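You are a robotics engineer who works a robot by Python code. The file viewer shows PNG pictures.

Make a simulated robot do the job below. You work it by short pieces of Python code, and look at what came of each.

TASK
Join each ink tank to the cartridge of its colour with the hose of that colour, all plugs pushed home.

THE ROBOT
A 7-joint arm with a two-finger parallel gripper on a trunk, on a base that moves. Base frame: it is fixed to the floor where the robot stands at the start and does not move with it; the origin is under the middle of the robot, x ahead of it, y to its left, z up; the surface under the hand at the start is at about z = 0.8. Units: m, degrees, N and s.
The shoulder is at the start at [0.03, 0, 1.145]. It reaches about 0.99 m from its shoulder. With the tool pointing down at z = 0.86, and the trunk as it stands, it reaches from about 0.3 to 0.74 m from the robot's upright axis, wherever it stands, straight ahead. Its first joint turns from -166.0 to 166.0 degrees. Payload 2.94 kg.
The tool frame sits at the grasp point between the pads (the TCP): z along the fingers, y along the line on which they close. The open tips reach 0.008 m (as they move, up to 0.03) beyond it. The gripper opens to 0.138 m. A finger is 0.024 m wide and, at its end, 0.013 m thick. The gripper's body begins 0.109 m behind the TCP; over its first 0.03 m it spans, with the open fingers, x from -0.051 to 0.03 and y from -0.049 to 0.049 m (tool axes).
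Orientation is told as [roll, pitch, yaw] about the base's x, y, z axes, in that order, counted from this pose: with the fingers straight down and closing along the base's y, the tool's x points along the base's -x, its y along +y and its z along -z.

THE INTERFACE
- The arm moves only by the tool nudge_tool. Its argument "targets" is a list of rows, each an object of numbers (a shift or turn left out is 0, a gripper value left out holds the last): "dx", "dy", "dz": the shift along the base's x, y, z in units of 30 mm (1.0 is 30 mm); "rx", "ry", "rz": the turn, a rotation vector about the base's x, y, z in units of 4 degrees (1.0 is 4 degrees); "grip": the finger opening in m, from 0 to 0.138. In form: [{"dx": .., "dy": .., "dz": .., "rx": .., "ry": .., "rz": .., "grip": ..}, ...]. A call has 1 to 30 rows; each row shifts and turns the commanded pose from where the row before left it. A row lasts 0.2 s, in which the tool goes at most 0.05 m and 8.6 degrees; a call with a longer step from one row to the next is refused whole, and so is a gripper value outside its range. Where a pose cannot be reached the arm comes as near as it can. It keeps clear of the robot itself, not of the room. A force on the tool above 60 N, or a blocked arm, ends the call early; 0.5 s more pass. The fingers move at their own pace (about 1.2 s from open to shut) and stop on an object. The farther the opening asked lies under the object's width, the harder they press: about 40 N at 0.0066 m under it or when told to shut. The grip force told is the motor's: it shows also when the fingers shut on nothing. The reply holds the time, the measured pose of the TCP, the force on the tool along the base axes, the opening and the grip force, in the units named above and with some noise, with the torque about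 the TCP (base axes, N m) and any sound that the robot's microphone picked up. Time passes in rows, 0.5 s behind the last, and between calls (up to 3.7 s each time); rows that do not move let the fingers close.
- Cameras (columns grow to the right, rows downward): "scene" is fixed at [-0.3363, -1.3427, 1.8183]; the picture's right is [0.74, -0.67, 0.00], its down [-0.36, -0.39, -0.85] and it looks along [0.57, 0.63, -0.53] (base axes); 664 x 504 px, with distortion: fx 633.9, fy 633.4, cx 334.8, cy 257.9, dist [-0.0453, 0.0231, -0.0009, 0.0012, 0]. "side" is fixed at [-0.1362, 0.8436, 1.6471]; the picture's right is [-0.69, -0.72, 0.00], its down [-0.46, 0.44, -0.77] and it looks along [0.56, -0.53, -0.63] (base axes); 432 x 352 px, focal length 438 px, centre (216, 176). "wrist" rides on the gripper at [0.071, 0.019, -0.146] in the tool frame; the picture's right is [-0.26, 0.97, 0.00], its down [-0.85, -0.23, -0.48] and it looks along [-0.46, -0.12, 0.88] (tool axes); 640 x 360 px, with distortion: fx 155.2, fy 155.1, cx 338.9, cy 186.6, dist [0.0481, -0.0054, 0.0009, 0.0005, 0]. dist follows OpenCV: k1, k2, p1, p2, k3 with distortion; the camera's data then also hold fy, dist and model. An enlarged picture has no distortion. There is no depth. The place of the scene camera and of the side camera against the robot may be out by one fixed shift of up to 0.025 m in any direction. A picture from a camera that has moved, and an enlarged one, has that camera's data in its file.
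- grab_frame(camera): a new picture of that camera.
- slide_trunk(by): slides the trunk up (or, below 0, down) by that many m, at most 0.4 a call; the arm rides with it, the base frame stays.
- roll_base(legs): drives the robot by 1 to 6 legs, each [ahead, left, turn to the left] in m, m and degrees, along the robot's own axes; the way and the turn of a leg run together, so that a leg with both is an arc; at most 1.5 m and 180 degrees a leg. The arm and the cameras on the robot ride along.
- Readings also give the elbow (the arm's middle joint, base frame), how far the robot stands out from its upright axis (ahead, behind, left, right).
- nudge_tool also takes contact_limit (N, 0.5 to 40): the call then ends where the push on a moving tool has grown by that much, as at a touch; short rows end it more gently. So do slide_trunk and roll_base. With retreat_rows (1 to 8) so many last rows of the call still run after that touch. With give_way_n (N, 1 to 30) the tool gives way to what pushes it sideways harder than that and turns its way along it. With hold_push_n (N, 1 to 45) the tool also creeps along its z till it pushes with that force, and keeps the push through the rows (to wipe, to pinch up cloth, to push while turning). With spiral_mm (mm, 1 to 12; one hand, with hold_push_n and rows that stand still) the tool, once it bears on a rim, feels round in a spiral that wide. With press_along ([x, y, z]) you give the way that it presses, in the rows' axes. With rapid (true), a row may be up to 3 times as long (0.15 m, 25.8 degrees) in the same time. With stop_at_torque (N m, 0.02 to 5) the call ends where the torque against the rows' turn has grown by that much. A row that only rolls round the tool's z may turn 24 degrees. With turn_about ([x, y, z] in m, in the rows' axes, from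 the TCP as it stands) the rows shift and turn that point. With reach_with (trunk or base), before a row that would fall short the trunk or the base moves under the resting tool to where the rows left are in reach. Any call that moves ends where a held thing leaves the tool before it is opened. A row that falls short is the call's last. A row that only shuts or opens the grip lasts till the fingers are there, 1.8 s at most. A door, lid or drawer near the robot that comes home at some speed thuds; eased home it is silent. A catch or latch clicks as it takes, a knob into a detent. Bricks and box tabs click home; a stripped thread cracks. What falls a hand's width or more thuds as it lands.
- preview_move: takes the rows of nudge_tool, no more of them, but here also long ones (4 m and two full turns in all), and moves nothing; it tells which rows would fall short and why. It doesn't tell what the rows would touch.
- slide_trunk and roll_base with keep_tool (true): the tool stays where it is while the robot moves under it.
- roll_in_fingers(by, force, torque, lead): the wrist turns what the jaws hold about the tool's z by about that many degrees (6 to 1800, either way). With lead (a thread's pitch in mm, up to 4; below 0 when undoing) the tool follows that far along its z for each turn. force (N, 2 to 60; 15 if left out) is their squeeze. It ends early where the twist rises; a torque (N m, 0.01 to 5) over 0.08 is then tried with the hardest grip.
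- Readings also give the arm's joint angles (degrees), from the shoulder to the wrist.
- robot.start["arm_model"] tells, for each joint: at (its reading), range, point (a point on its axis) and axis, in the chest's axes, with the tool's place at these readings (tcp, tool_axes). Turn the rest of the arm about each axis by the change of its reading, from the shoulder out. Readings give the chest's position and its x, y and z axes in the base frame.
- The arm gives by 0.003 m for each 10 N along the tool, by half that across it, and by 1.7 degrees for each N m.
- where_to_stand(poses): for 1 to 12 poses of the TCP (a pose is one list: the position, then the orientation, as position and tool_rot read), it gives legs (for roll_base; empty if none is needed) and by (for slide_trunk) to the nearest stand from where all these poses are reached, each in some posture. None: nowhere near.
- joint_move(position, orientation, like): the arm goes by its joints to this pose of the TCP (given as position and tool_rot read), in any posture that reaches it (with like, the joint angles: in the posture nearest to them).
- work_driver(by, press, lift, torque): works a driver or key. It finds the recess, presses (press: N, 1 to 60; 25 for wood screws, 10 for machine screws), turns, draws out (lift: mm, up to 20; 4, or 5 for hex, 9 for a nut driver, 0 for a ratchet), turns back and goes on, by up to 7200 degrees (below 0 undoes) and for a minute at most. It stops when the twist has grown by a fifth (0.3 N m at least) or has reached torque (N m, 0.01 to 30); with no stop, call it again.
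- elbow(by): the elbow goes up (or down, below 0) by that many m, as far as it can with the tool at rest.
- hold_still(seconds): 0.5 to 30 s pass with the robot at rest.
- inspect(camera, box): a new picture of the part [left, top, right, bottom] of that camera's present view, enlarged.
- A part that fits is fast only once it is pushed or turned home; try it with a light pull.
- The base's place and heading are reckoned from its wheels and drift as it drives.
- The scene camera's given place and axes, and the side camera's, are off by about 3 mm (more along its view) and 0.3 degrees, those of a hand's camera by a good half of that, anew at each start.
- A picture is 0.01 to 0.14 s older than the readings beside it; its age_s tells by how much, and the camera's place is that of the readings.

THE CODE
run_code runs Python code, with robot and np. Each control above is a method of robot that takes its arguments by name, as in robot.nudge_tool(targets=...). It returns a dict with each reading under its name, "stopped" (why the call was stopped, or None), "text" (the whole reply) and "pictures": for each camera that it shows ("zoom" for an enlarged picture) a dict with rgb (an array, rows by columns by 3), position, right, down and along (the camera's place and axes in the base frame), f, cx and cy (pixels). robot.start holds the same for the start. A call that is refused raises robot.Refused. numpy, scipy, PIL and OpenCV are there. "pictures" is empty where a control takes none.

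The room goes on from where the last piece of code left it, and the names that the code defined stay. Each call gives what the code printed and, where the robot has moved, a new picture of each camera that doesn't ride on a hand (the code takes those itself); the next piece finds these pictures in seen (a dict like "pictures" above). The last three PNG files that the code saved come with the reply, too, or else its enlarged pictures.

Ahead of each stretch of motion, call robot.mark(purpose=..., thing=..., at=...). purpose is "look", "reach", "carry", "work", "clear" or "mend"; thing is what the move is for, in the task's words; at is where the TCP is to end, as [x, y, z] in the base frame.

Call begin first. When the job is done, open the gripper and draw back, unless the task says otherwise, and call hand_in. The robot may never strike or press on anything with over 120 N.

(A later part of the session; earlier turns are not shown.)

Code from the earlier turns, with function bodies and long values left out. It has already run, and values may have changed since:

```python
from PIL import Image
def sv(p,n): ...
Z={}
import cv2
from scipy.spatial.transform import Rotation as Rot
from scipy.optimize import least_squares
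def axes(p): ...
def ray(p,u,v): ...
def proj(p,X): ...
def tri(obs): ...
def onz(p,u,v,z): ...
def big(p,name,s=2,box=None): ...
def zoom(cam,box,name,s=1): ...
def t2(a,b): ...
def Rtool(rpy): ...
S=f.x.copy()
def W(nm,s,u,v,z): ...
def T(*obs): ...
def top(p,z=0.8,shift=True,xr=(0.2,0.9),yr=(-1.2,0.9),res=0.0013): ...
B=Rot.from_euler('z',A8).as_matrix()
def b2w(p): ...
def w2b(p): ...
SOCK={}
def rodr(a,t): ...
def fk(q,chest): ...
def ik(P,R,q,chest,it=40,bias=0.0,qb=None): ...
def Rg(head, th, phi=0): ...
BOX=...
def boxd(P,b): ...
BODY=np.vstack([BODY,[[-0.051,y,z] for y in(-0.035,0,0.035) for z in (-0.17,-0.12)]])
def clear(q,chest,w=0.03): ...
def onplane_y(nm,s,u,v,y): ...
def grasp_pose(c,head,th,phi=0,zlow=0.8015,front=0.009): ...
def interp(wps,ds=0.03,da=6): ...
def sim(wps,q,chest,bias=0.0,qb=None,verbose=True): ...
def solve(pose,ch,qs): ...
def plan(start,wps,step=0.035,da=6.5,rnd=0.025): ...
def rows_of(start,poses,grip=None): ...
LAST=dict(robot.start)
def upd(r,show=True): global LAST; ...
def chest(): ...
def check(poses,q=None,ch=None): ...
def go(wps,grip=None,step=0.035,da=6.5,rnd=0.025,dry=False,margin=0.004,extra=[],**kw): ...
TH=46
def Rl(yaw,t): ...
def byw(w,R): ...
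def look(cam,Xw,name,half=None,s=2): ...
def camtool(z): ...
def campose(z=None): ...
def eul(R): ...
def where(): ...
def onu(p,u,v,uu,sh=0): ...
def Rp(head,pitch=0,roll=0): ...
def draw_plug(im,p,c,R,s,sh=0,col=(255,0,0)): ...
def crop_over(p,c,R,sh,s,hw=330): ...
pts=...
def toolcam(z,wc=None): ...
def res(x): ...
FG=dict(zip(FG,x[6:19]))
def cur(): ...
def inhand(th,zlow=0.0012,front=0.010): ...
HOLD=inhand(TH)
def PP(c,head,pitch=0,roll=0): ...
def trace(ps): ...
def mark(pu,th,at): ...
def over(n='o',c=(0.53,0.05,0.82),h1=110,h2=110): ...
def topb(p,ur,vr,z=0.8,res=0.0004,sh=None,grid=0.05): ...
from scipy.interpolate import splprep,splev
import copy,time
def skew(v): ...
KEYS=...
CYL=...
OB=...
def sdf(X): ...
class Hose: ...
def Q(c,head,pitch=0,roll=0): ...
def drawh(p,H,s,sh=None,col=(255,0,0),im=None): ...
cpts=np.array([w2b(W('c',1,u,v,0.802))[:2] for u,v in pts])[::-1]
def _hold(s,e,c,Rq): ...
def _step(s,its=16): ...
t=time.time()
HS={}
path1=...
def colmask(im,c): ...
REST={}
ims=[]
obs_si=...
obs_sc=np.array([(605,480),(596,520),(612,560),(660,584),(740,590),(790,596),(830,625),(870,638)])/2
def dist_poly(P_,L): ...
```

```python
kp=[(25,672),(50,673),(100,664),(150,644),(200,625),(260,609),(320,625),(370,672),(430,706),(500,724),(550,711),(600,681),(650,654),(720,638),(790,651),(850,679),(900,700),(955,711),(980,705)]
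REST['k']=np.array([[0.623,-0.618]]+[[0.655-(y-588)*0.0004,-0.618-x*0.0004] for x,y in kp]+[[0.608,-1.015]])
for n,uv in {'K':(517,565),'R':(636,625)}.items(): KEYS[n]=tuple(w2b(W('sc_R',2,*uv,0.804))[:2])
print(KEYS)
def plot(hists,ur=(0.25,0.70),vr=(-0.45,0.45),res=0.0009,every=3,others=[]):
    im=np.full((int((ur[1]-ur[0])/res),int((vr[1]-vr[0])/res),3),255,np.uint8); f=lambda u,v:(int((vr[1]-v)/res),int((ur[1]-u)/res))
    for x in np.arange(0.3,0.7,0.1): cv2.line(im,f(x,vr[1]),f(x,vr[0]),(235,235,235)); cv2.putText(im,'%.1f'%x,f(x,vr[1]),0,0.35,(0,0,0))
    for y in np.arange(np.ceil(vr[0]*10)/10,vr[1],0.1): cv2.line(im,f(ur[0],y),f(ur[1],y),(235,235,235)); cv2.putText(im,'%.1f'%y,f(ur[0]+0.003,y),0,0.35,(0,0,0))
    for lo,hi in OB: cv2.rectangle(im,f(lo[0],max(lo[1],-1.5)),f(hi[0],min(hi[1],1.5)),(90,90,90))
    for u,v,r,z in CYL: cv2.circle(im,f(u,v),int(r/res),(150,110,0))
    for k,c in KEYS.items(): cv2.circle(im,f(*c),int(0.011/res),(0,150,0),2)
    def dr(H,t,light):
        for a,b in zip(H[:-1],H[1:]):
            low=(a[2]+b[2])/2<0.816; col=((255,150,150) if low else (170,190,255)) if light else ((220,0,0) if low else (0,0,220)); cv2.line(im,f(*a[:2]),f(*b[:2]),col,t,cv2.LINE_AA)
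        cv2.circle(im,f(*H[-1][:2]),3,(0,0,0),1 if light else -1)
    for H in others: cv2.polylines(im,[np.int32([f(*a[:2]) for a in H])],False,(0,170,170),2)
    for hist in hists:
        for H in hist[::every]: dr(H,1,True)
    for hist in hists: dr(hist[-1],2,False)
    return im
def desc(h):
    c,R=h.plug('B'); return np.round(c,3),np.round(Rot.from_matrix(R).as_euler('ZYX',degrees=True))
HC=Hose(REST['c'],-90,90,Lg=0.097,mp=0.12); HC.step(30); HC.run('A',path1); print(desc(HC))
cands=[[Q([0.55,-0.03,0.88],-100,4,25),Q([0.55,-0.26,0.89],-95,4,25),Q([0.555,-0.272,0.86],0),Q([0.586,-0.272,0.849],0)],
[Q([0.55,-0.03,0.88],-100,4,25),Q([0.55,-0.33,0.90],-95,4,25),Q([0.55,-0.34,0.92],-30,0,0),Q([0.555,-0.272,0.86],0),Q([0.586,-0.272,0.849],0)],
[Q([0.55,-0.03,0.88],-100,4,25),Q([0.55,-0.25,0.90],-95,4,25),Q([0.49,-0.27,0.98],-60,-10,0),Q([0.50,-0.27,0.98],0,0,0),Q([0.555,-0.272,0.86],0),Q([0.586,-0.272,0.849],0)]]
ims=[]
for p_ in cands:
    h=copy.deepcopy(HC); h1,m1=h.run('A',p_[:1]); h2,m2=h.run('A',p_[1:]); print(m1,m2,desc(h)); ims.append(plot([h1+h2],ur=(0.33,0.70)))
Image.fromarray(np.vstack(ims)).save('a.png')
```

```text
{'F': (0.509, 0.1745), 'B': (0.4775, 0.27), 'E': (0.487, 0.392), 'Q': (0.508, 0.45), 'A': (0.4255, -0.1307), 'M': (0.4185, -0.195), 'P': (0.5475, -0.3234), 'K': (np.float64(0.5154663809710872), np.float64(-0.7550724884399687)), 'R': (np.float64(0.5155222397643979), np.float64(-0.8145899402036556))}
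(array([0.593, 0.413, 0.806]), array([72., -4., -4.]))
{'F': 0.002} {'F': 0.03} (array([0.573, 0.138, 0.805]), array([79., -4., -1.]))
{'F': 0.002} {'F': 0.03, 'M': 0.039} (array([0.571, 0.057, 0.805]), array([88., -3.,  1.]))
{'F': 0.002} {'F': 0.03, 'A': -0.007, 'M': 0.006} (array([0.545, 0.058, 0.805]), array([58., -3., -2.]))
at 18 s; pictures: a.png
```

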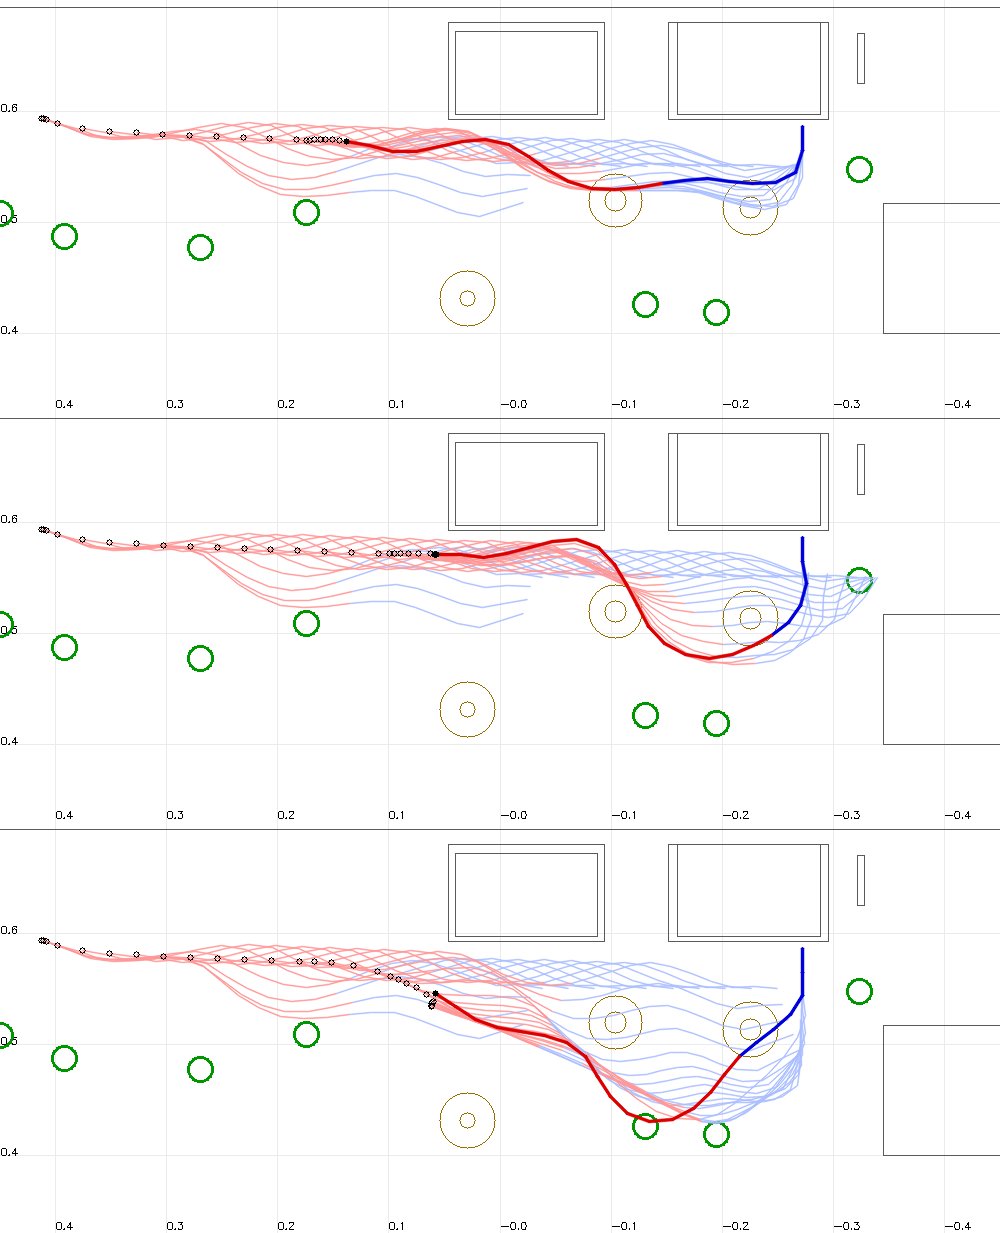

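```python
import os; print(os.cpu_count())
def handparts(p,Rm,w=0.03):
    parts={}
    parts['neck']=(np.linspace(p-0.272*Rm[:,2],p-0.18*Rm[:,2],5),0.036); parts['wrist']=((p-0.272*Rm[:,2])[None],0.043)
    parts['body']=(p+BODY@Rm.T,0.0); parts['cam']=(p+np.array([[0.077,0.021,-0.158]])@Rm.T,0.02)
    k=[[x,sy*(w/2+0.014),z] for x in(-0.005,0.005) for sy in(-1,1) for z in (-0.006,-0.046)]+[[0,sy*(w/4+0.007+0.017),-0.078] for sy in (-1,1)]
    parts['knuckle']=(p+np.array(k)@Rm.T,0.0105)
    return parts
def _cl(parts,n=3):
    out=[]
    for nm,(X,r) in parts.items():
        Xb=w2b(X)
        for bn,b in BOX.items():
            if nm=='knuckle' and bn=='bench': continue
            out.append((round(float(boxd(Xb,b).min()-r),3),nm,bn))
    return sorted(out)[:n]
def clear(q,chest,w=None):
    p,Rm,pts,axs=fk(q,chest); parts=handparts(p,Rm,LAST['width'] if w is None else w)
    parts['upper']=(np.linspace(pts[1],pts[3],8),0.06); parts['fore0']=(np.linspace(pts[3],pts[4],5),0.052); parts['fore']=(np.linspace(pts[4],pts[5],12),0.043)
    return _cl(parts)
def hclear(pose,w=0.03): return _cl(handparts(*pose,w),2)
def toP(q): R=B@q[1]@HOLD[1].T; return b2w(q[0])-R@HOLD[0],R
def pickcl(h):
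    c,e=desc(h); return hclear(grasp_pose(c[:2],e[0],TH))
s1=[Q([0.54,-0.035,0.88],-98,4,25)]
cands=[s1+[Q([0.52,-0.13,0.89],-95,4,20),Q([0.46,-0.24,0.92],-80,0,0),Q([0.50,-0.275,0.91],-45,0,0),Q([0.555,-0.272,0.86],0),Q([0.586,-0.272,0.849],0)],
s1+[Q([0.51,-0.12,0.90],-95,0,15),Q([0.43,-0.22,0.95],-80,-10,0),Q([0.48,-0.28,0.93],-55,0,0),Q([0.555,-0.272,0.87],-10),Q([0.586,-0.272,0.849],0)],
s1+[Q([0.51,-0.14,0.89],-90,0,15),Q([0.48,-0.26,0.90],-60,0,0),Q([0.555,-0.272,0.86],0),Q([0.586,-0.272,0.849],0)]]
ims=[]
for p_ in cands:
    h=copy.deepcopy(HC); h1,m1=h.run('A',p_[:1]); h2,m2=h.run('A',p_[1:]); print(m2,desc(h),pickcl(h)); a=plot([h1+h2],ur=(0.33,0.70),vr=(-0.35,0.3))
    c,e=desc(h); h3,m3=h.run('B',[Q(c+[-0.01,0,0.05],e[0]-10),Q([0.55,-0.008,0.85],0),Q([0.586,-0.008,0.849],0)]); print('   ',m3)
    ims.append(np.hstack([a,plot([h3],ur=(0.33,0.70),vr=(-0.35,0.2))]))
Image.fromarray(np.vstack(ims)).save('a.png')
```

```text
2
{'F': 0.023, 'A': 0.036} (array([0.539, 0.126, 0.805]), array([69., -4., -3.])) [(0.039, 'body', 'tanks'), (0.045, 'knuckle', 'tanks')]
    {'F': 0.033, 'A': -0.011, 'M': -0.0}
{'F': 0.015, 'A': 0.021} (array([0.525, 0.123, 0.805]), array([70., -4., -3.])) [(0.05, 'wrist', 'shelf'), (0.052, 'body', 'tanks')]
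    {'F': 0.026, 'A': -0.013, 'M': -0.0}
{'F': 0.021} (array([0.537, 0.127, 0.805]), array([71., -4., -3.])) [(0.038, 'body', 'tanks'), (0.045, 'knuckle', 'tanks')]
    {'F': 0.03, 'A': -0.012, 'M': -0.0}
at 18 s; pictures: a.png
```

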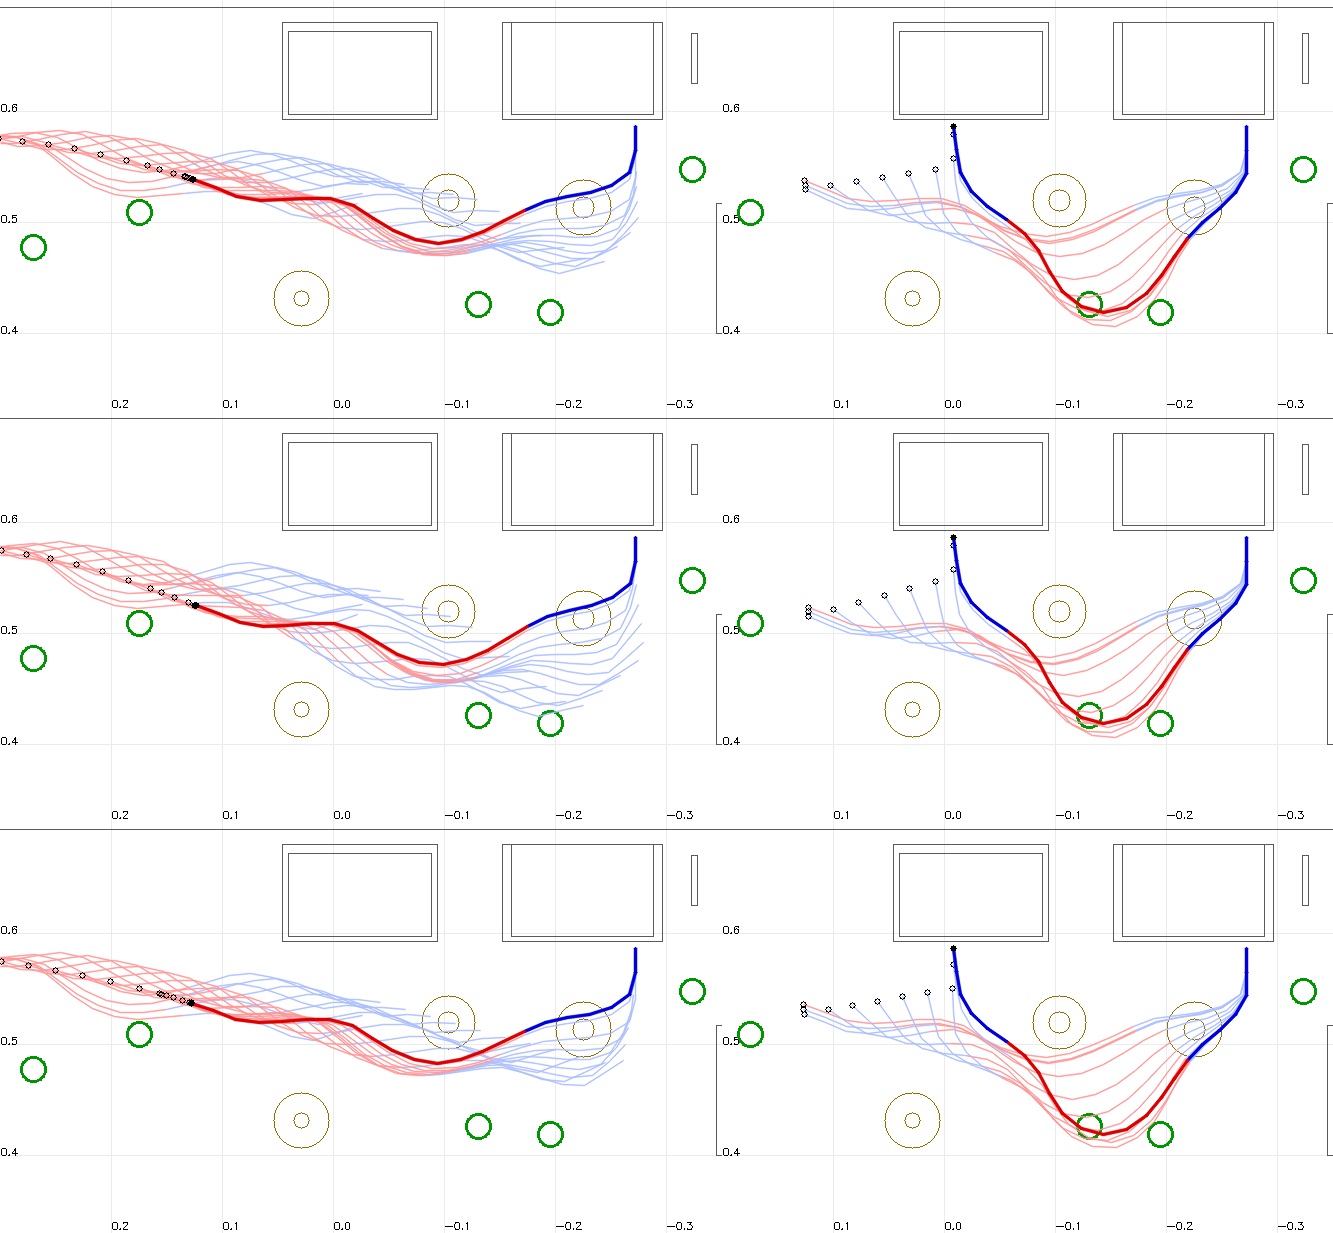

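```python
pathB=[Q([0.535,-0.03,0.88],-96,8,30),Q([0.52,-0.13,0.89],-92,5,22),Q([0.485,-0.255,0.90],-62,0,4),Q([0.53,-0.272,0.872],-15),Q([0.562,-0.272,0.849],0)]
ps=go([toP(q) for q in pathB],dry=True,step=0.025,da=6,rnd=0.01); trace(ps)
def asQ(ps): return [(w2b(p+R@HOLD[0]),B.T@R@HOLD[1]) for p,R in ps]
ims=[]
for Lg,mp in ((0.097,0.12),(0.11,0.08),(0.085,0.2)):
    h=Hose(REST['c'],-90,90,Lg=Lg,mp=mp); h.step(30); h.run('A',path1); qs=asQ(ps)
    h1,m1=h.run('A',qs[:3]); h2,m2=h.run('A',qs[3:]); print(m2,desc(h),pickcl(h)); ims.append(plot([h1+h2],ur=(0.38,0.70)))
Image.fromarray(np.vstack(ims)).save('a.png')
```

```text
model: n 28 q end [ 63  28  32  86  27  39 -63] err 0.0000 [(0.015, ('fore', 'shelf')), (0.015, ('wrist', 'shelf')), (0.022, ('neck', 'shelf')), (0.039, ('body', 'shelf'))]
preview: every row is in reach
[ 0.516 -0.021  0.861] wr [0.397 0.183 1.052] [ -8   9  10 111 -63  58 120] [(0.064, 'fore', 'shelf'), (0.064, 'wrist', 'shelf')]
[ 0.519 -0.022  0.864] wr [0.404 0.19  1.048] [ -9  10  10 110 -64  61 125] [(0.06, 'fore', 'shelf'), (0.06, 'wrist', 'shelf')]
[ 0.523 -0.024  0.868] wr [0.413 0.198 1.044] [-10  12  10 108 -66  64 132] [(0.054, 'fore', 'shelf'), (0.054, 'wrist', 'shelf')]
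[ 0.527 -0.026  0.871] wr [0.424 0.205 1.04 ] [-11  14  10 106 -67  67 138] [(0.049, 'fore', 'shelf'), (0.049, 'wrist', 'shelf')]
[ 0.53  -0.028  0.875] wr [0.436 0.211 1.037] [-12  16   9 104 -67  70 143] [(0.043, 'fore', 'shelf'), (0.043, 'wrist', 'shelf')]
[ 0.533 -0.03   0.879] wr [0.448 0.216 1.034] [-13  18   9 102 -68  73 148] [(0.038, 'wrist', 'shelf'), (0.039, 'fore', 'shelf')]
[ 0.533 -0.045  0.881] wr [0.453 0.202 1.038] [-12  18   8 101 -67  73 147] [(0.033, 'fore', 'shelf'), (0.033, 'wrist', 'shelf')]
[ 0.529 -0.068  0.884] wr [0.451 0.176 1.047] [ -9  17   7 101 -66  70 143] [(0.026, 'fore', 'shelf'), (0.026, 'wrist', 'shelf')]
[ 0.526 -0.092  0.886] wr [0.45  0.149 1.055] [ -7  16   7 101 -65  67 138] [(0.02, 'fore', 'shelf'), (0.02, 'wrist', 'shelf')]
[ 0.522 -0.115  0.888] wr [0.449 0.122 1.063] [ -4  15   6 101 -64  64 133] [(0.015, 'fore', 'shelf'), (0.015, 'wrist', 'shelf')]
[ 0.518 -0.138  0.891] wr [0.442 0.095 1.071] [ -1  13   5 102 -63  61 127] [(0.015, 'fore', 'shelf'), (0.015, 'wrist', 'shelf')]
[ 0.512 -0.159  0.892] wr [0.427 0.066 1.078] [  2  11   4 104 -62  55 119] [(0.025, 'fore', 'shelf'), (0.025, 'wrist', 'shelf')]
[ 0.506 -0.18   0.894] wr [0.413 0.037 1.085] [  6   9   3 105 -60  50 109] [(0.036, 'fore', 'shelf'), (0.036, 'wrist', 'shelf')]
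[ 0.501 -0.201  0.896] wr [0.4   0.007 1.092] [  9   8   2 105 -57  45  99] [(0.039, 'body', 'shelf'), (0.047, 'fore', 'shelf')]
[ 0.495 -0.222  0.897] wr [ 0.387 -0.023  1.1  ] [ 13   7   2 105 -52  41  86] [(0.039, 'body', 'shelf'), (0.056, 'body', 'bracket')]
[ 0.489 -0.243  0.899] wr [ 0.376 -0.054  1.108] [ 17   7   1 104 -45  37  72] [(0.04, 'body', 'shelf'), (0.06, 'body', 'bracket')]
[ 0.488 -0.256  0.898] wr [ 0.365 -0.077  1.111] [ 20   7   1 103 -39  33  60] [(0.044, 'body', 'shelf'), (0.066, 'body', 'bracket')]
[ 0.494 -0.259  0.895] wr [ 0.355 -0.091  1.107] [ 23   7   2 104 -33  29  48] [(0.049, 'body', 'shelf'), (0.072, 'body', 'bracket')]
[ 0.5   -0.261  0.892] wr [ 0.346 -0.107  1.104] [ 27   7   3 105 -24  25  34] [(0.054, 'body', 'shelf'), (0.079, 'body', 'bracket')]
[ 0.505 -0.263  0.888] wr [ 0.338 -0.124  1.1  ] [ 33   7   7 104 -12  22  18] [(0.059, 'body', 'shelf'), (0.085, 'neck', 'shelf')]
[ 0.511 -0.265  0.885] wr [ 0.331 -0.142  1.097] [ 40   9  11 104   1  21  -1] [(0.063, 'body', 'shelf'), (0.083, 'knuckle', 'cart')]
[ 0.516 -0.267  0.881] wr [ 0.326 -0.162  1.093] [ 47  10  17 103  12  22 -18] [(0.067, 'body', 'shelf'), (0.079, 'knuckle', 'cart')]
[ 0.522 -0.269  0.878] wr [ 0.323 -0.182  1.09 ] [ 53  12  22 101  20  24 -32] [(0.071, 'body', 'shelf'), (0.076, 'knuckle', 'cart')]
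[ 0.527 -0.271  0.874] wr [ 0.322 -0.203  1.087] [ 58  15  26  99  25  27 -43] [(0.072, 'knuckle', 'cart'), (0.074, 'body', 'shelf')]
[ 0.535 -0.272  0.868] wr [ 0.324 -0.224  1.082] [ 61  18  28  95  28  31 -51] [(0.065, 'knuckle', 'cart'), (0.073, 'knuckle', 'keyb')]
[ 0.547 -0.272  0.86 ] wr [ 0.333 -0.246  1.073] [ 62  23  30  92  28  34 -57] [(0.054, 'knuckle', 'cart'), (0.065, 'knuckle', 'keyb')]
[ 0.557 -0.272  0.853] wr [ 0.341 -0.263  1.066] [ 63  26  32  88  28  37 -61] [(0.045, 'knuckle', 'cart'), (0.059, 'knuckle', 'keyb')]
[ 0.562 -0.272  0.849] wr [ 0.346 -0.272  1.063] [ 63  28  32  86  27  39 -63] [(0.041, 'knuckle', 'cart'), (0.057, 'knuckle', 'keyb')]
{'F': 0.006, 'A': 0.04} (array([0.541, 0.131, 0.806]), array([70., -4., -3.])) [(0.036, 'body', 'tanks'), (0.043, 'knuckle', 'tanks')]
{'F': 0.001, 'A': 0.029} (array([0.534, 0.124, 0.806]), array([69., -4., -5.])) [(0.044, 'body', 'tanks'), (0.048, 'wrist', 'shelf')]
{'F': 0.01} (array([0.545, 0.14 , 0.805]), array([72., -4., -2.])) [(0.032, 'body', 'tanks'), (0.038, 'knuckle', 'tanks')]
at 18 s; pictures: scene, side, a.png
```

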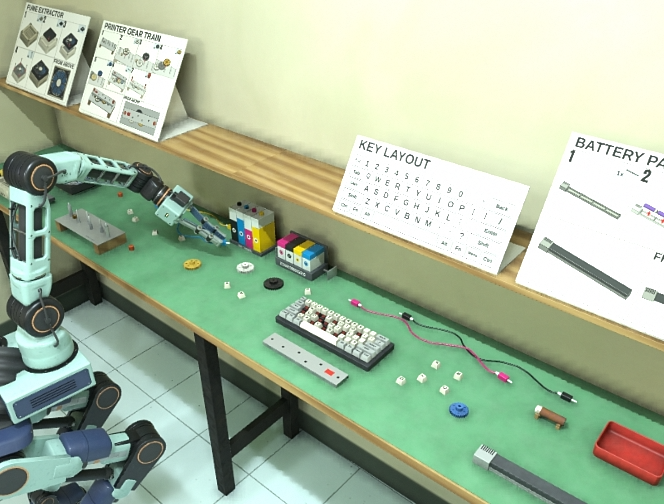

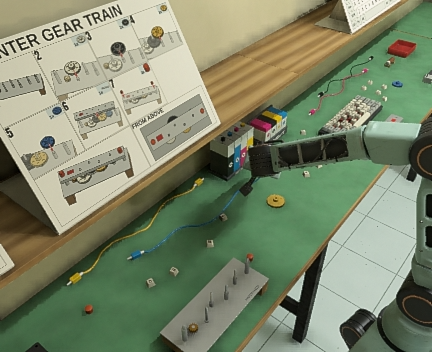

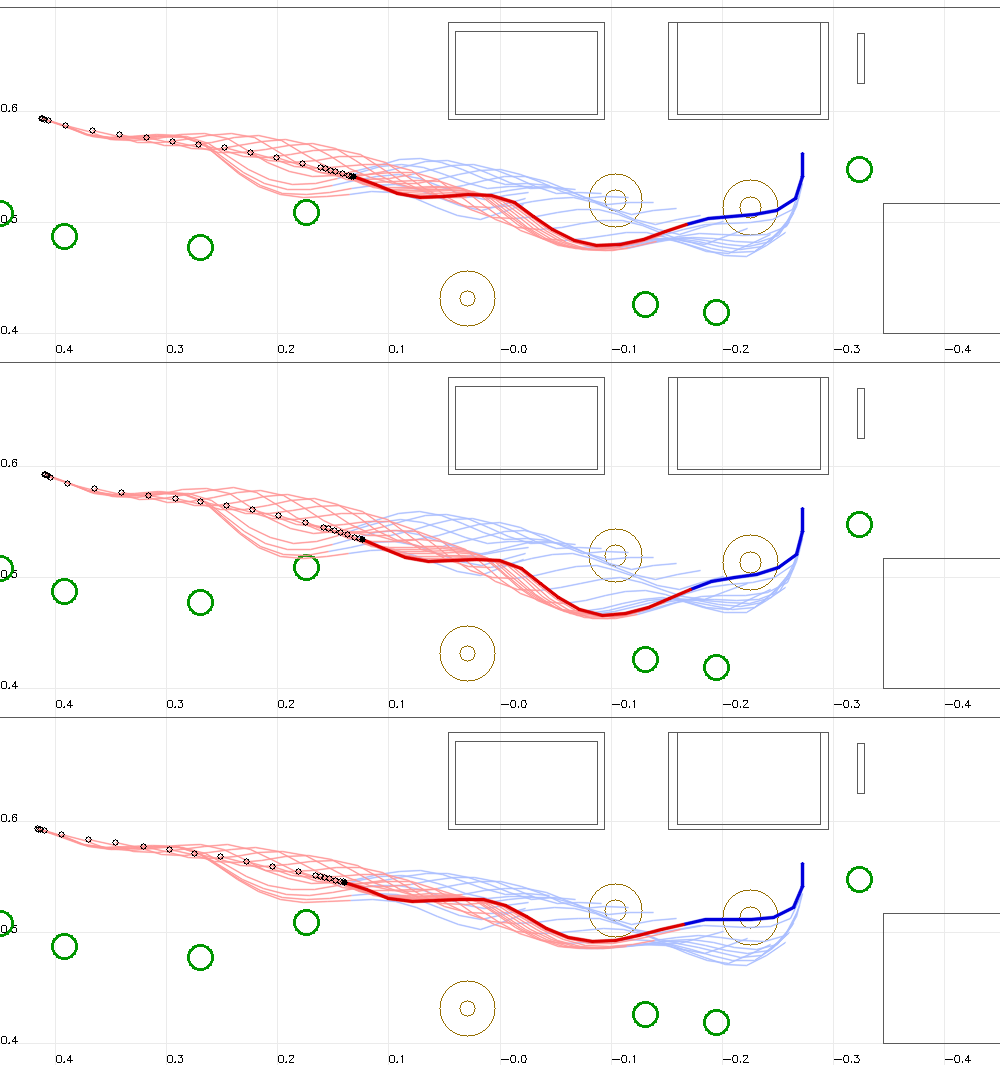

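```python
pathB=[Q([0.538,-0.022,0.878],-96,8,30),Q([0.522,-0.13,0.885],-92,8,28),Q([0.485,-0.255,0.90],-62,0,6),Q([0.53,-0.272,0.872],-15),Q([0.564,-0.272,0.849],0)]
ps=go([toP(q) for q in pathB],dry=True,step=0.025,da=6,rnd=0.01); qs=asQ(ps)
h1,m1=HC.run('A',qs[:5]); h2,m2=HC.run('A',qs[5:]); print(m1,m2,desc(HC))
r=go([toP(q) for q in pathB],step=0.025,da=6,rnd=0.01,margin=0.012)
def atsock(k,n):
    X=b2w(SOCK[k]+[-0.02,0,0]); look('scene',X,n+'_sc'); look('side',X,n+'_si',s=3); look('wrist',X,n+'_w')
atsock('Cc','i1')
```

```text
model: n 28 q end [ 61  28  30  86  29  39 -64] err 0.0000 [(0.038, ('fore', 'shelf')), (0.038, ('wrist', 'shelf')), (0.039, ('knuckle', 'cart')), (0.042, ('knuckle', 'tanks'))]
preview: every row is in reach
{'F': 0.001} {'F': 0.012} (array([0.542, 0.131, 0.806]), array([70., -4., -3.]))
model: n 28 q end [ 61  28  30  86  29  39 -64] err 0.0000 [(0.038, ('fore', 'shelf')), (0.038, ('wrist', 'shelf')), (0.039, ('knuckle', 'cart')), (0.042, ('knuckle', 'tanks'))]
preview: every row is in reach
stop None | t 23.6 uvz [ 0.5454 -0.2728  0.8742] head,phi,-th [ -0.3   0.  -45.9] F [ 0.2  0.5 -0.4] w 0.013 gf 40.0 
   q [62.6, 28.6, 32.6, 85.3, 26.2, 38.6, -61.6] chest [-0.0526, 0.1124, 0.8456] [(0.039, 'knuckle', 'cart'), (0.056, 'knuckle', 'keyb'), (0.082, 'body', 'shelf')]
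   joints allow a turn about the tool's z of : [250.0, -160.0]
at 24 s; pictures: scene, side, i1_sc.png, i1_si.png, i1_w.png
```

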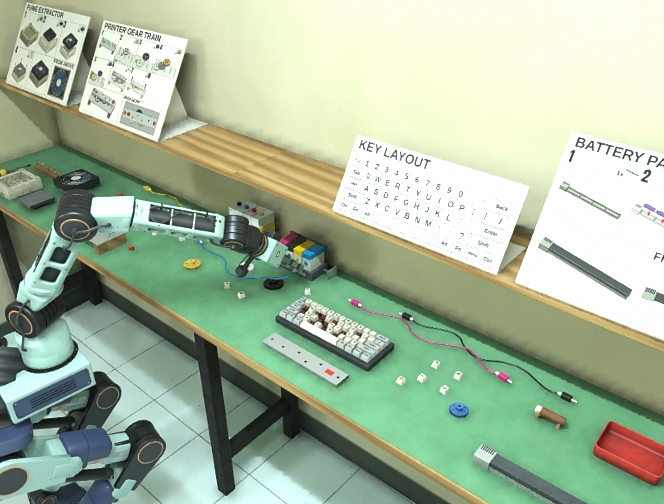

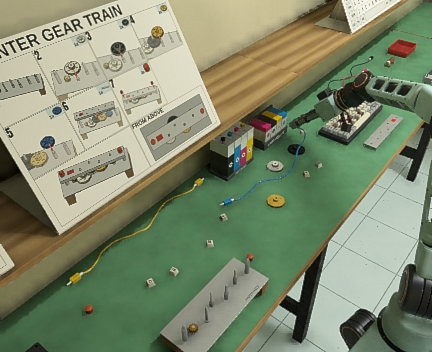

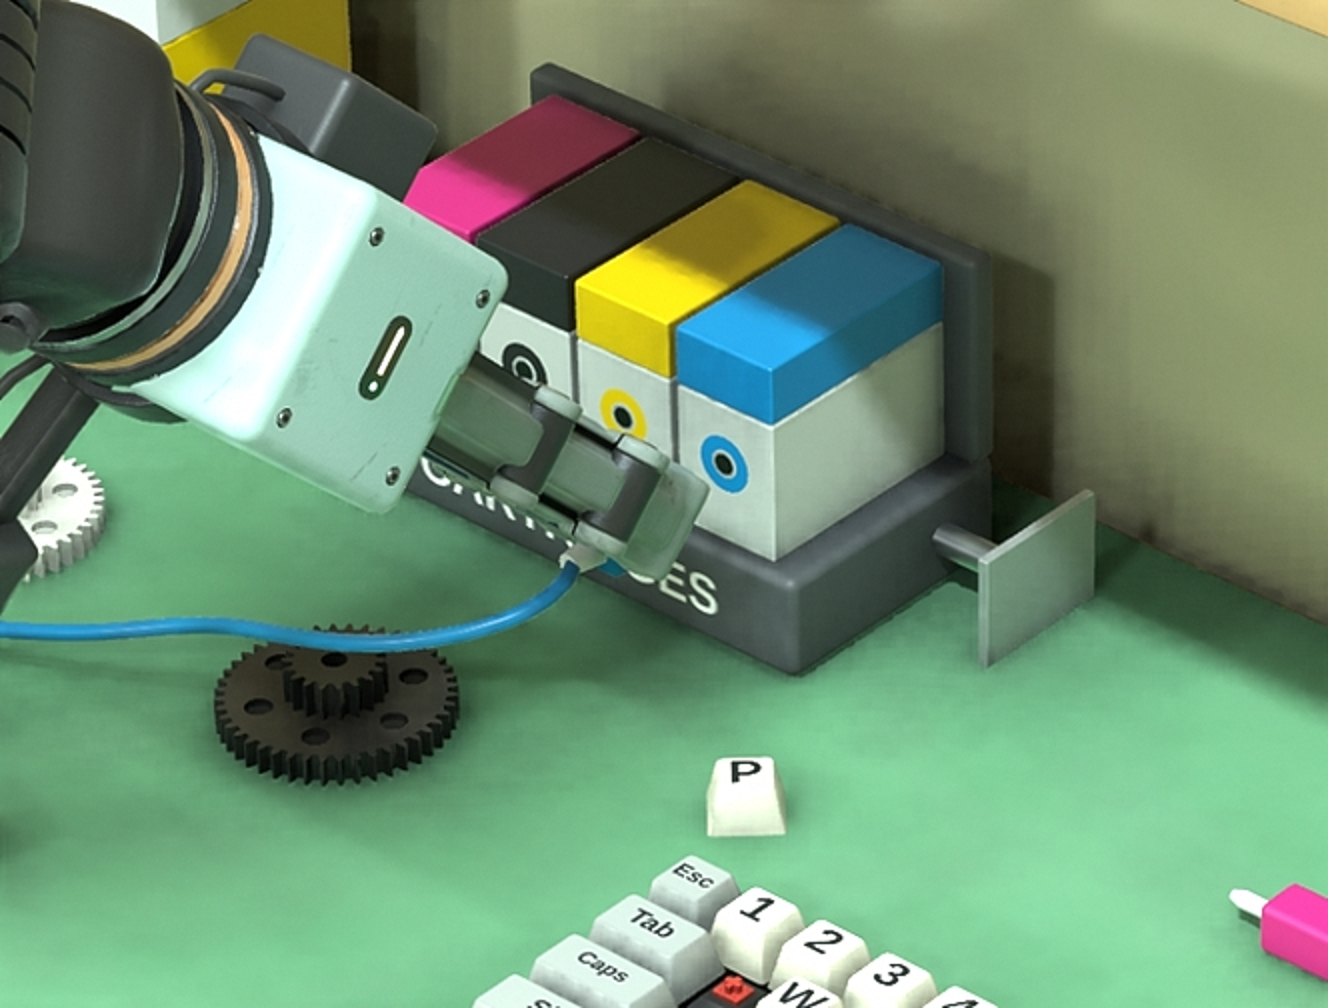

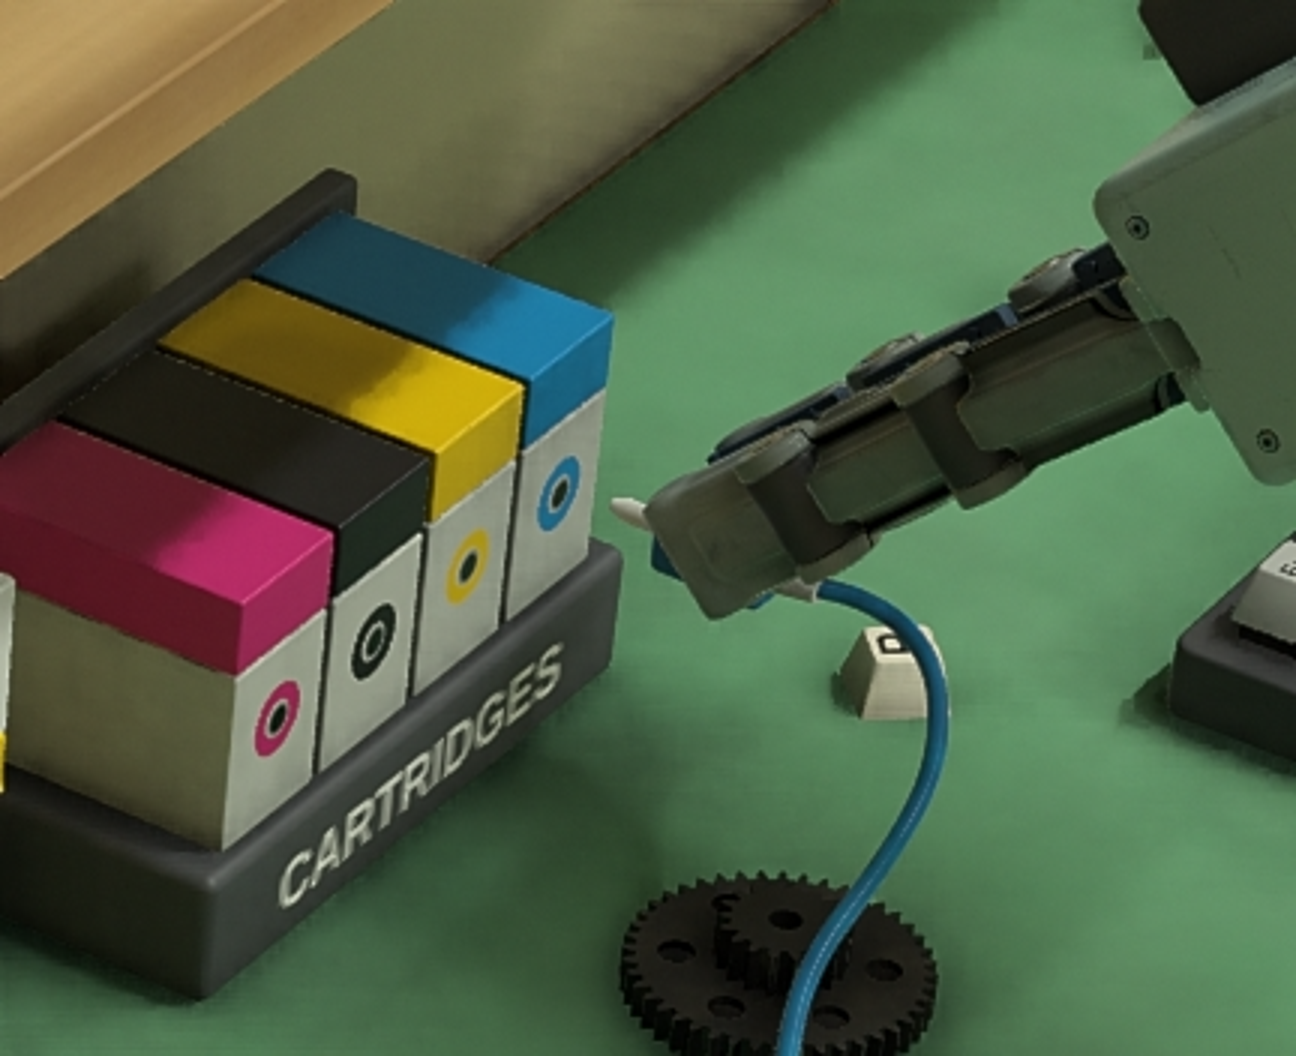

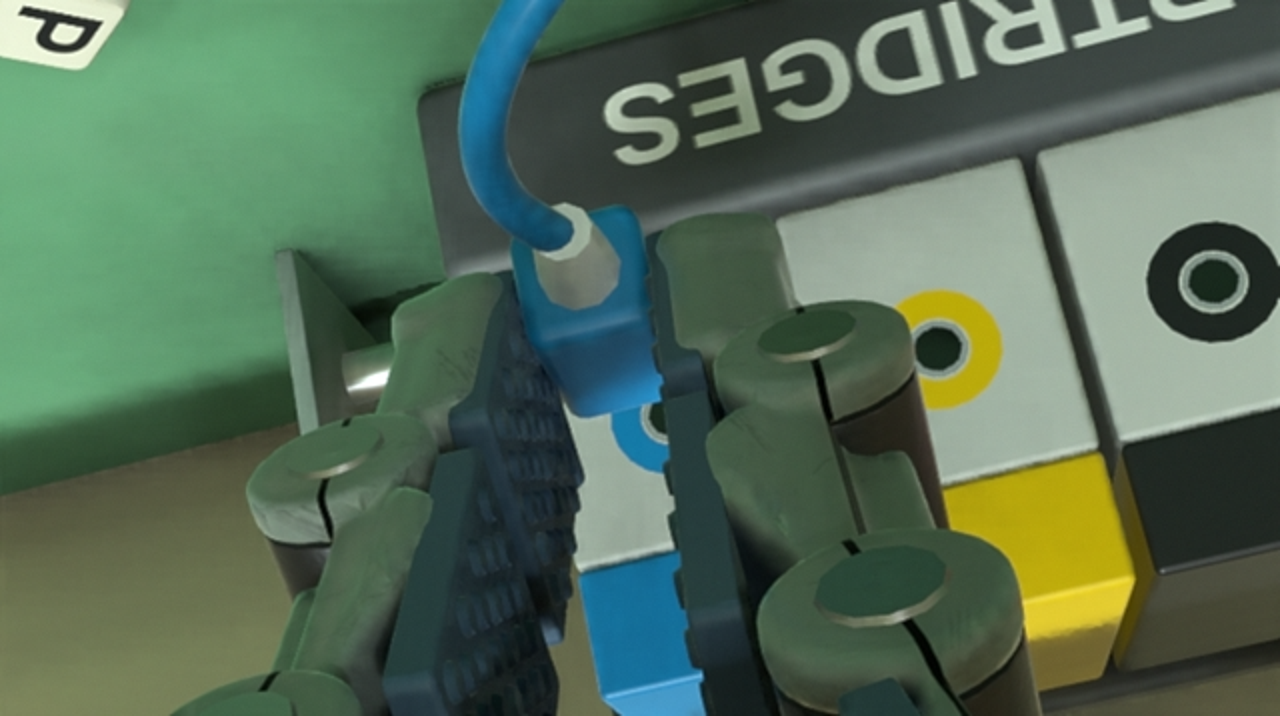

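```python
def feat(n,w=0.013):
    a,b,z1,z2=FG['a'],FG['b'],FG['z1'],FG['z2']; sy={'L':1,'R':-1}[n[0]]   # L: tool +y
    sx={'u':-1,'d':1}[n[1]]
    return np.array({'1':[sx*a,sy*b,z1],'2':[sx*a,sy*b,z2]}[n[2]])
PF={'tip':[0.024,0,0],'tail':[-0.021,0,0],'base':[-0.011,0,0],'root':[0.011,0,0]}
PE={'topfront':([0.0101,-0.005,0.0063],[0.0101,0.005,0.0063]),'botrear':([-0.0101,-0.005,-0.0063],[-0.0101,0.005,-0.0063])}
def fitall(n,sc=None,si=None,w=None,key=None):
    global FIT
    p0,Ra=Z[n+'_w']['pose']
    def un(x):
        p=p0+x[:3]; R=Rot.from_rotvec(x[3:6]).as_matrix()@Ra; hc=HOLD[0]+x[6:9]; hR=HOLD[1]@Rot.from_rotvec(x[9:12]).as_matrix(); return p,R,hc,hR
    def res(x):
        p,R,hc,hR=un(x); o=[]
        for cam,s,D in (('sc',2,sc),('si',3,si),('w',2,w)):
            z=Z.get(n+'_'+cam)
            pr=(lambda t:proj(toolcam(z),t)) if cam=='w' else (lambda t:proj(z,p+R@t+S))
            for k,uv in (D or {}).items():
                uv=np.array(uv)/s
                if k in PE:
                    a,b=[pr(hc+hR@e) for e in PE[k]]; d=(b-a)/np.linalg.norm(b-a); o.append((d[0]*(uv-a)[1]-d[1]*(uv-a)[0])/0.7); continue
                t=(b2w(SOCK[k])-p)@R if k in SOCK else hc+hR@PF[k] if k in PF else feat(k)
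                o+=list((pr(t)-uv)/(1.0 if cam=='w' else 0.5 if k=='tip' else 1.0 if k=='tail' else 0.8))
        return np.r_[o,x[:3]/0.02,x[3:6]/0.005,x[6:9]/[0.003,0.0003,0.003],x[9:12]/[0.01,0.08,0.01]]
    f=least_squares(res,np.zeros(12),x_scale=0.001); p,R,hc,hR=un(f.x); FIT=(p,R,hc,hR)
    tip=w2b(p+R@(hc+hR@PF['tip'])); e=Rot.from_matrix(B.T@R@hR).as_euler('ZYX',degrees=True)*[1,-1,1]
    print('offset',w2b(f.x[:3]),np.degrees(w2b(f.x[3:6])).round(2),'inhand',f.x[6:9]@HOLD[1],np.degrees(f.x[9:12]).round(1),'\nres',np.round(f.fun[:-12],1),'\ntip',tip,'head,pitch,roll',e.round(2))
    if key: print('socket - tip (mm)',((SOCK[key]-tip)*1000).round(2))
    o=[crop_over(toolcam(Z[n+'_w']),hc,hR,0,3,220)]+[crop_over(Z[n+'_'+c],p+R@hc,R@hR,S,5,220) for c in('sc','si')]; Image.fromarray(np.hstack(o)).save('fit.png')
fitall('i1',sc={'Ru1':(376,236),'Ru2':(483,298),'Rd1':(283,417),'Rd2':(393,475),'tail':(570,561)},si={'Lu2':(1137,227),'Ld2':(1267,440),'tip':(613,505),'tail':(817,591)},w={'Cy':(940,349),'Ck':(1214,282),'tail':(563,231),'topfront':(630,406),'botrear':(610,206)},key='Cc')
look('side',b2w([0.52,0.11,0.81]),'si6',s=3)
Image.fromarray(topb(Z['si6'],(0.46,0.58),(0.05,0.22),0.8,0.0002,grid=0.02)).save('a.png')
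```

```text
offset [ 0.0007 -0.001  -0.0004] [-0.04 -0.04  0.08] inhand [-0.0015  0.0002  0.0002] [-0.2  0.  -0.6] 
res [-0.3 -0.  -0.3 -0.1  0.4  0.2 -0.2  0.2 -1.6  2.  -0.1 -0.7 -0.1 -0.2 -1.3 -0.6  1.  -1.1 -0.7  0.   0.9  0.1 -0.7 -0.4  1.1 -1.5] 
tip [ 0.587  -0.2743  0.8493] head,pitch,roll [-0.82 -0.03 -0.24]
socket - tip (mm) [10.17  2.22 -0.28]
at 24 s; pictures: fit.png, si6.png, a.png
```

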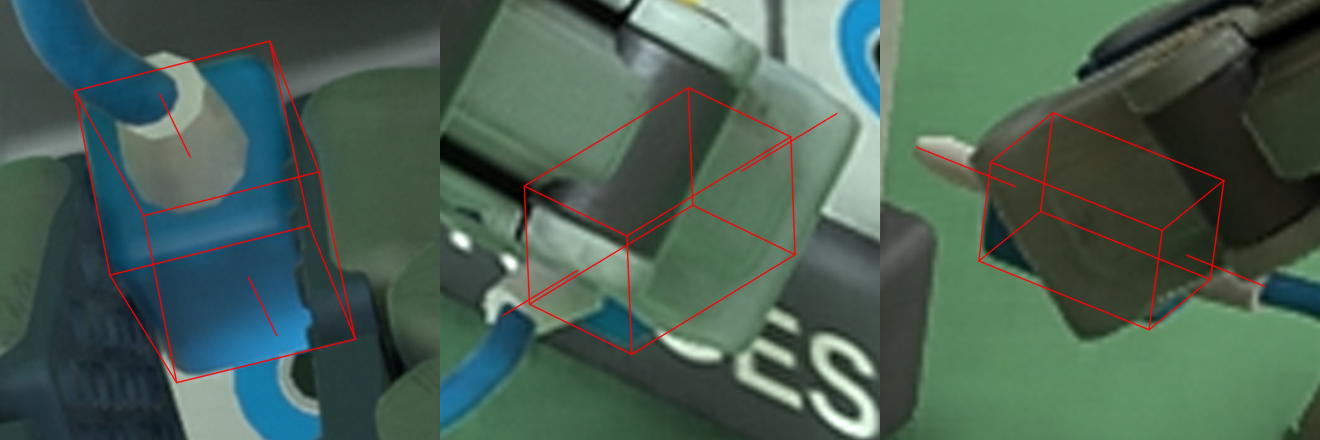

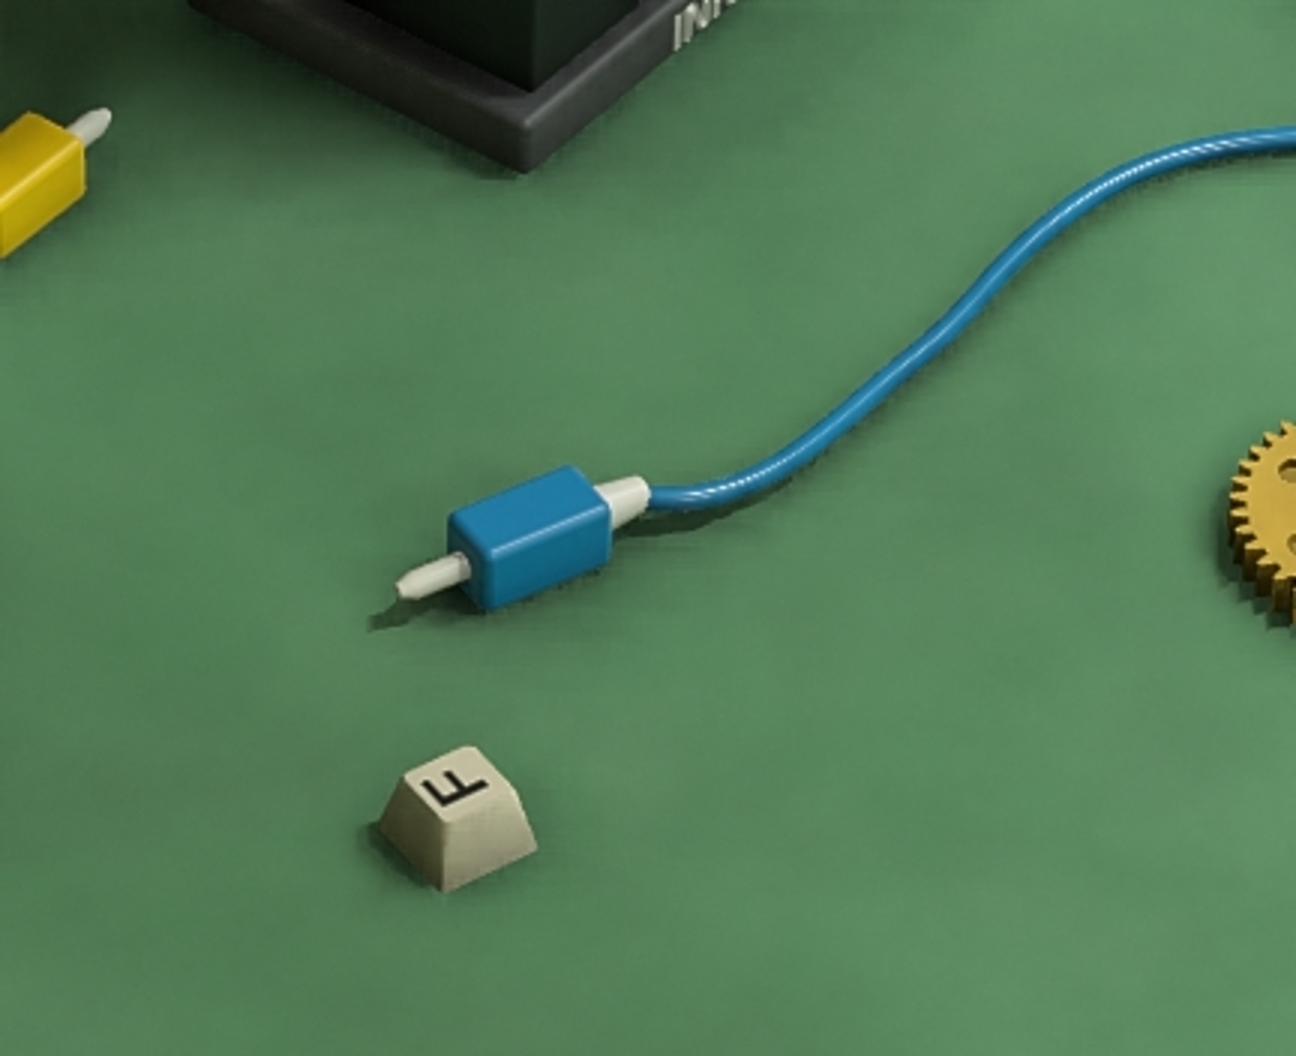

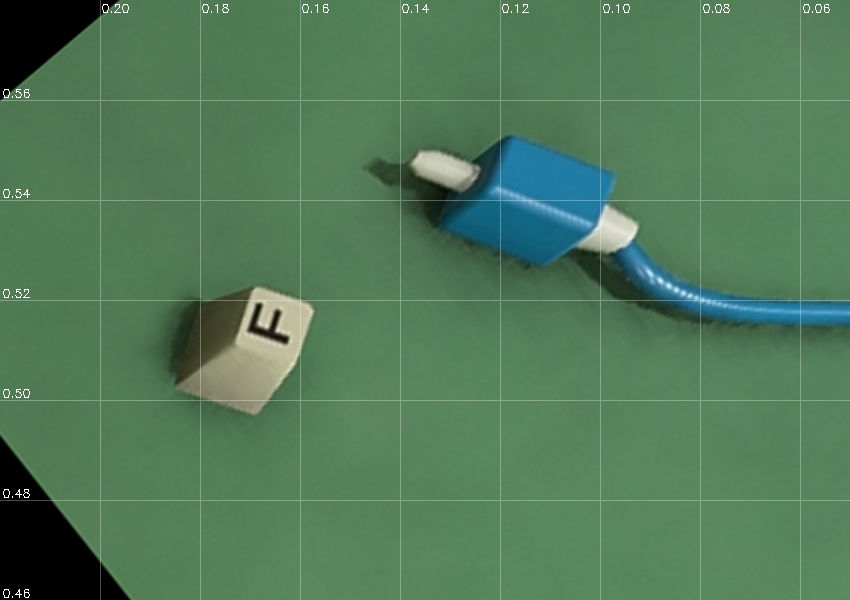

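```python
def brow(d,rv=(0,0,0),**k):
    d=b2w(np.array(d,float))/0.03; rv=b2w(np.array(rv,float))/4
    return dict(dx=float(d[0]),dy=float(d[1]),dz=float(d[2]),rx=float(rv[0]),ry=float(rv[1]),rz=float(rv[2]),**k)
def tipnow(key):
    p,R=cur(); p0,Ra=REF; pf,Rf,hc,hR=FIT; t=hc+hR@PF['tip']
    tip=w2b(pf+Rf@t+(p+R@t)-(p0+Ra@t)); print('tip - socket (mm)',((tip-SOCK[key])*1000).round(1),'torque',w2b(LAST['torque']).round(2))
REF=cur()
mark('work','cyan hose plug into the cyan cartridge',cur()[0]+b2w([0.023,0.002,0]))
rows=[brow([0.003,0.0015,-0.0002],(0,0,0.2)),brow([0.003,0.0005,-0.0001],(0,0,0.2))]+[brow([0.003,0,0])]*6
r=upd(robot.nudge_tool(targets=rows,contact_limit=6)); tipnow('Cc')
atsock('Cc','i2')
```

```text
stop stopped in row 8: the force on the tool changed by as much as was asked; the commanded pose now lies on the row's line, as far along as the tool got | t 25.8 uvz [ 0.563  -0.2701  0.8737] head,phi,-th [ -0.    0.1 -45.7] F [ 0.7  0.  -0.4] w 0.013 gf 39.5 
   q [59.4, 30.3, 31.2, 82.4, 24.3, 38.9, -59.0] chest [-0.0524, 0.1123, 0.8456] [(0.021, 'knuckle', 'cart'), (0.064, 'knuckle', 'keyb'), (0.078, 'body', 'shelf')]
   joints allow a turn about the tool's z of : [250.0, -160.0]
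   stopped in row 8 : the force on the tool changed by as much as was asked; the commanded pose now lies on the row's line, as far along as the tool got
tip - socket (mm) [ 7.8  0.4 -0.4] torque [-0.01 -0.01 -0.01]
at 26 s; pictures: scene, side, i2_sc.png, i2_si.png, i2_w.png
```

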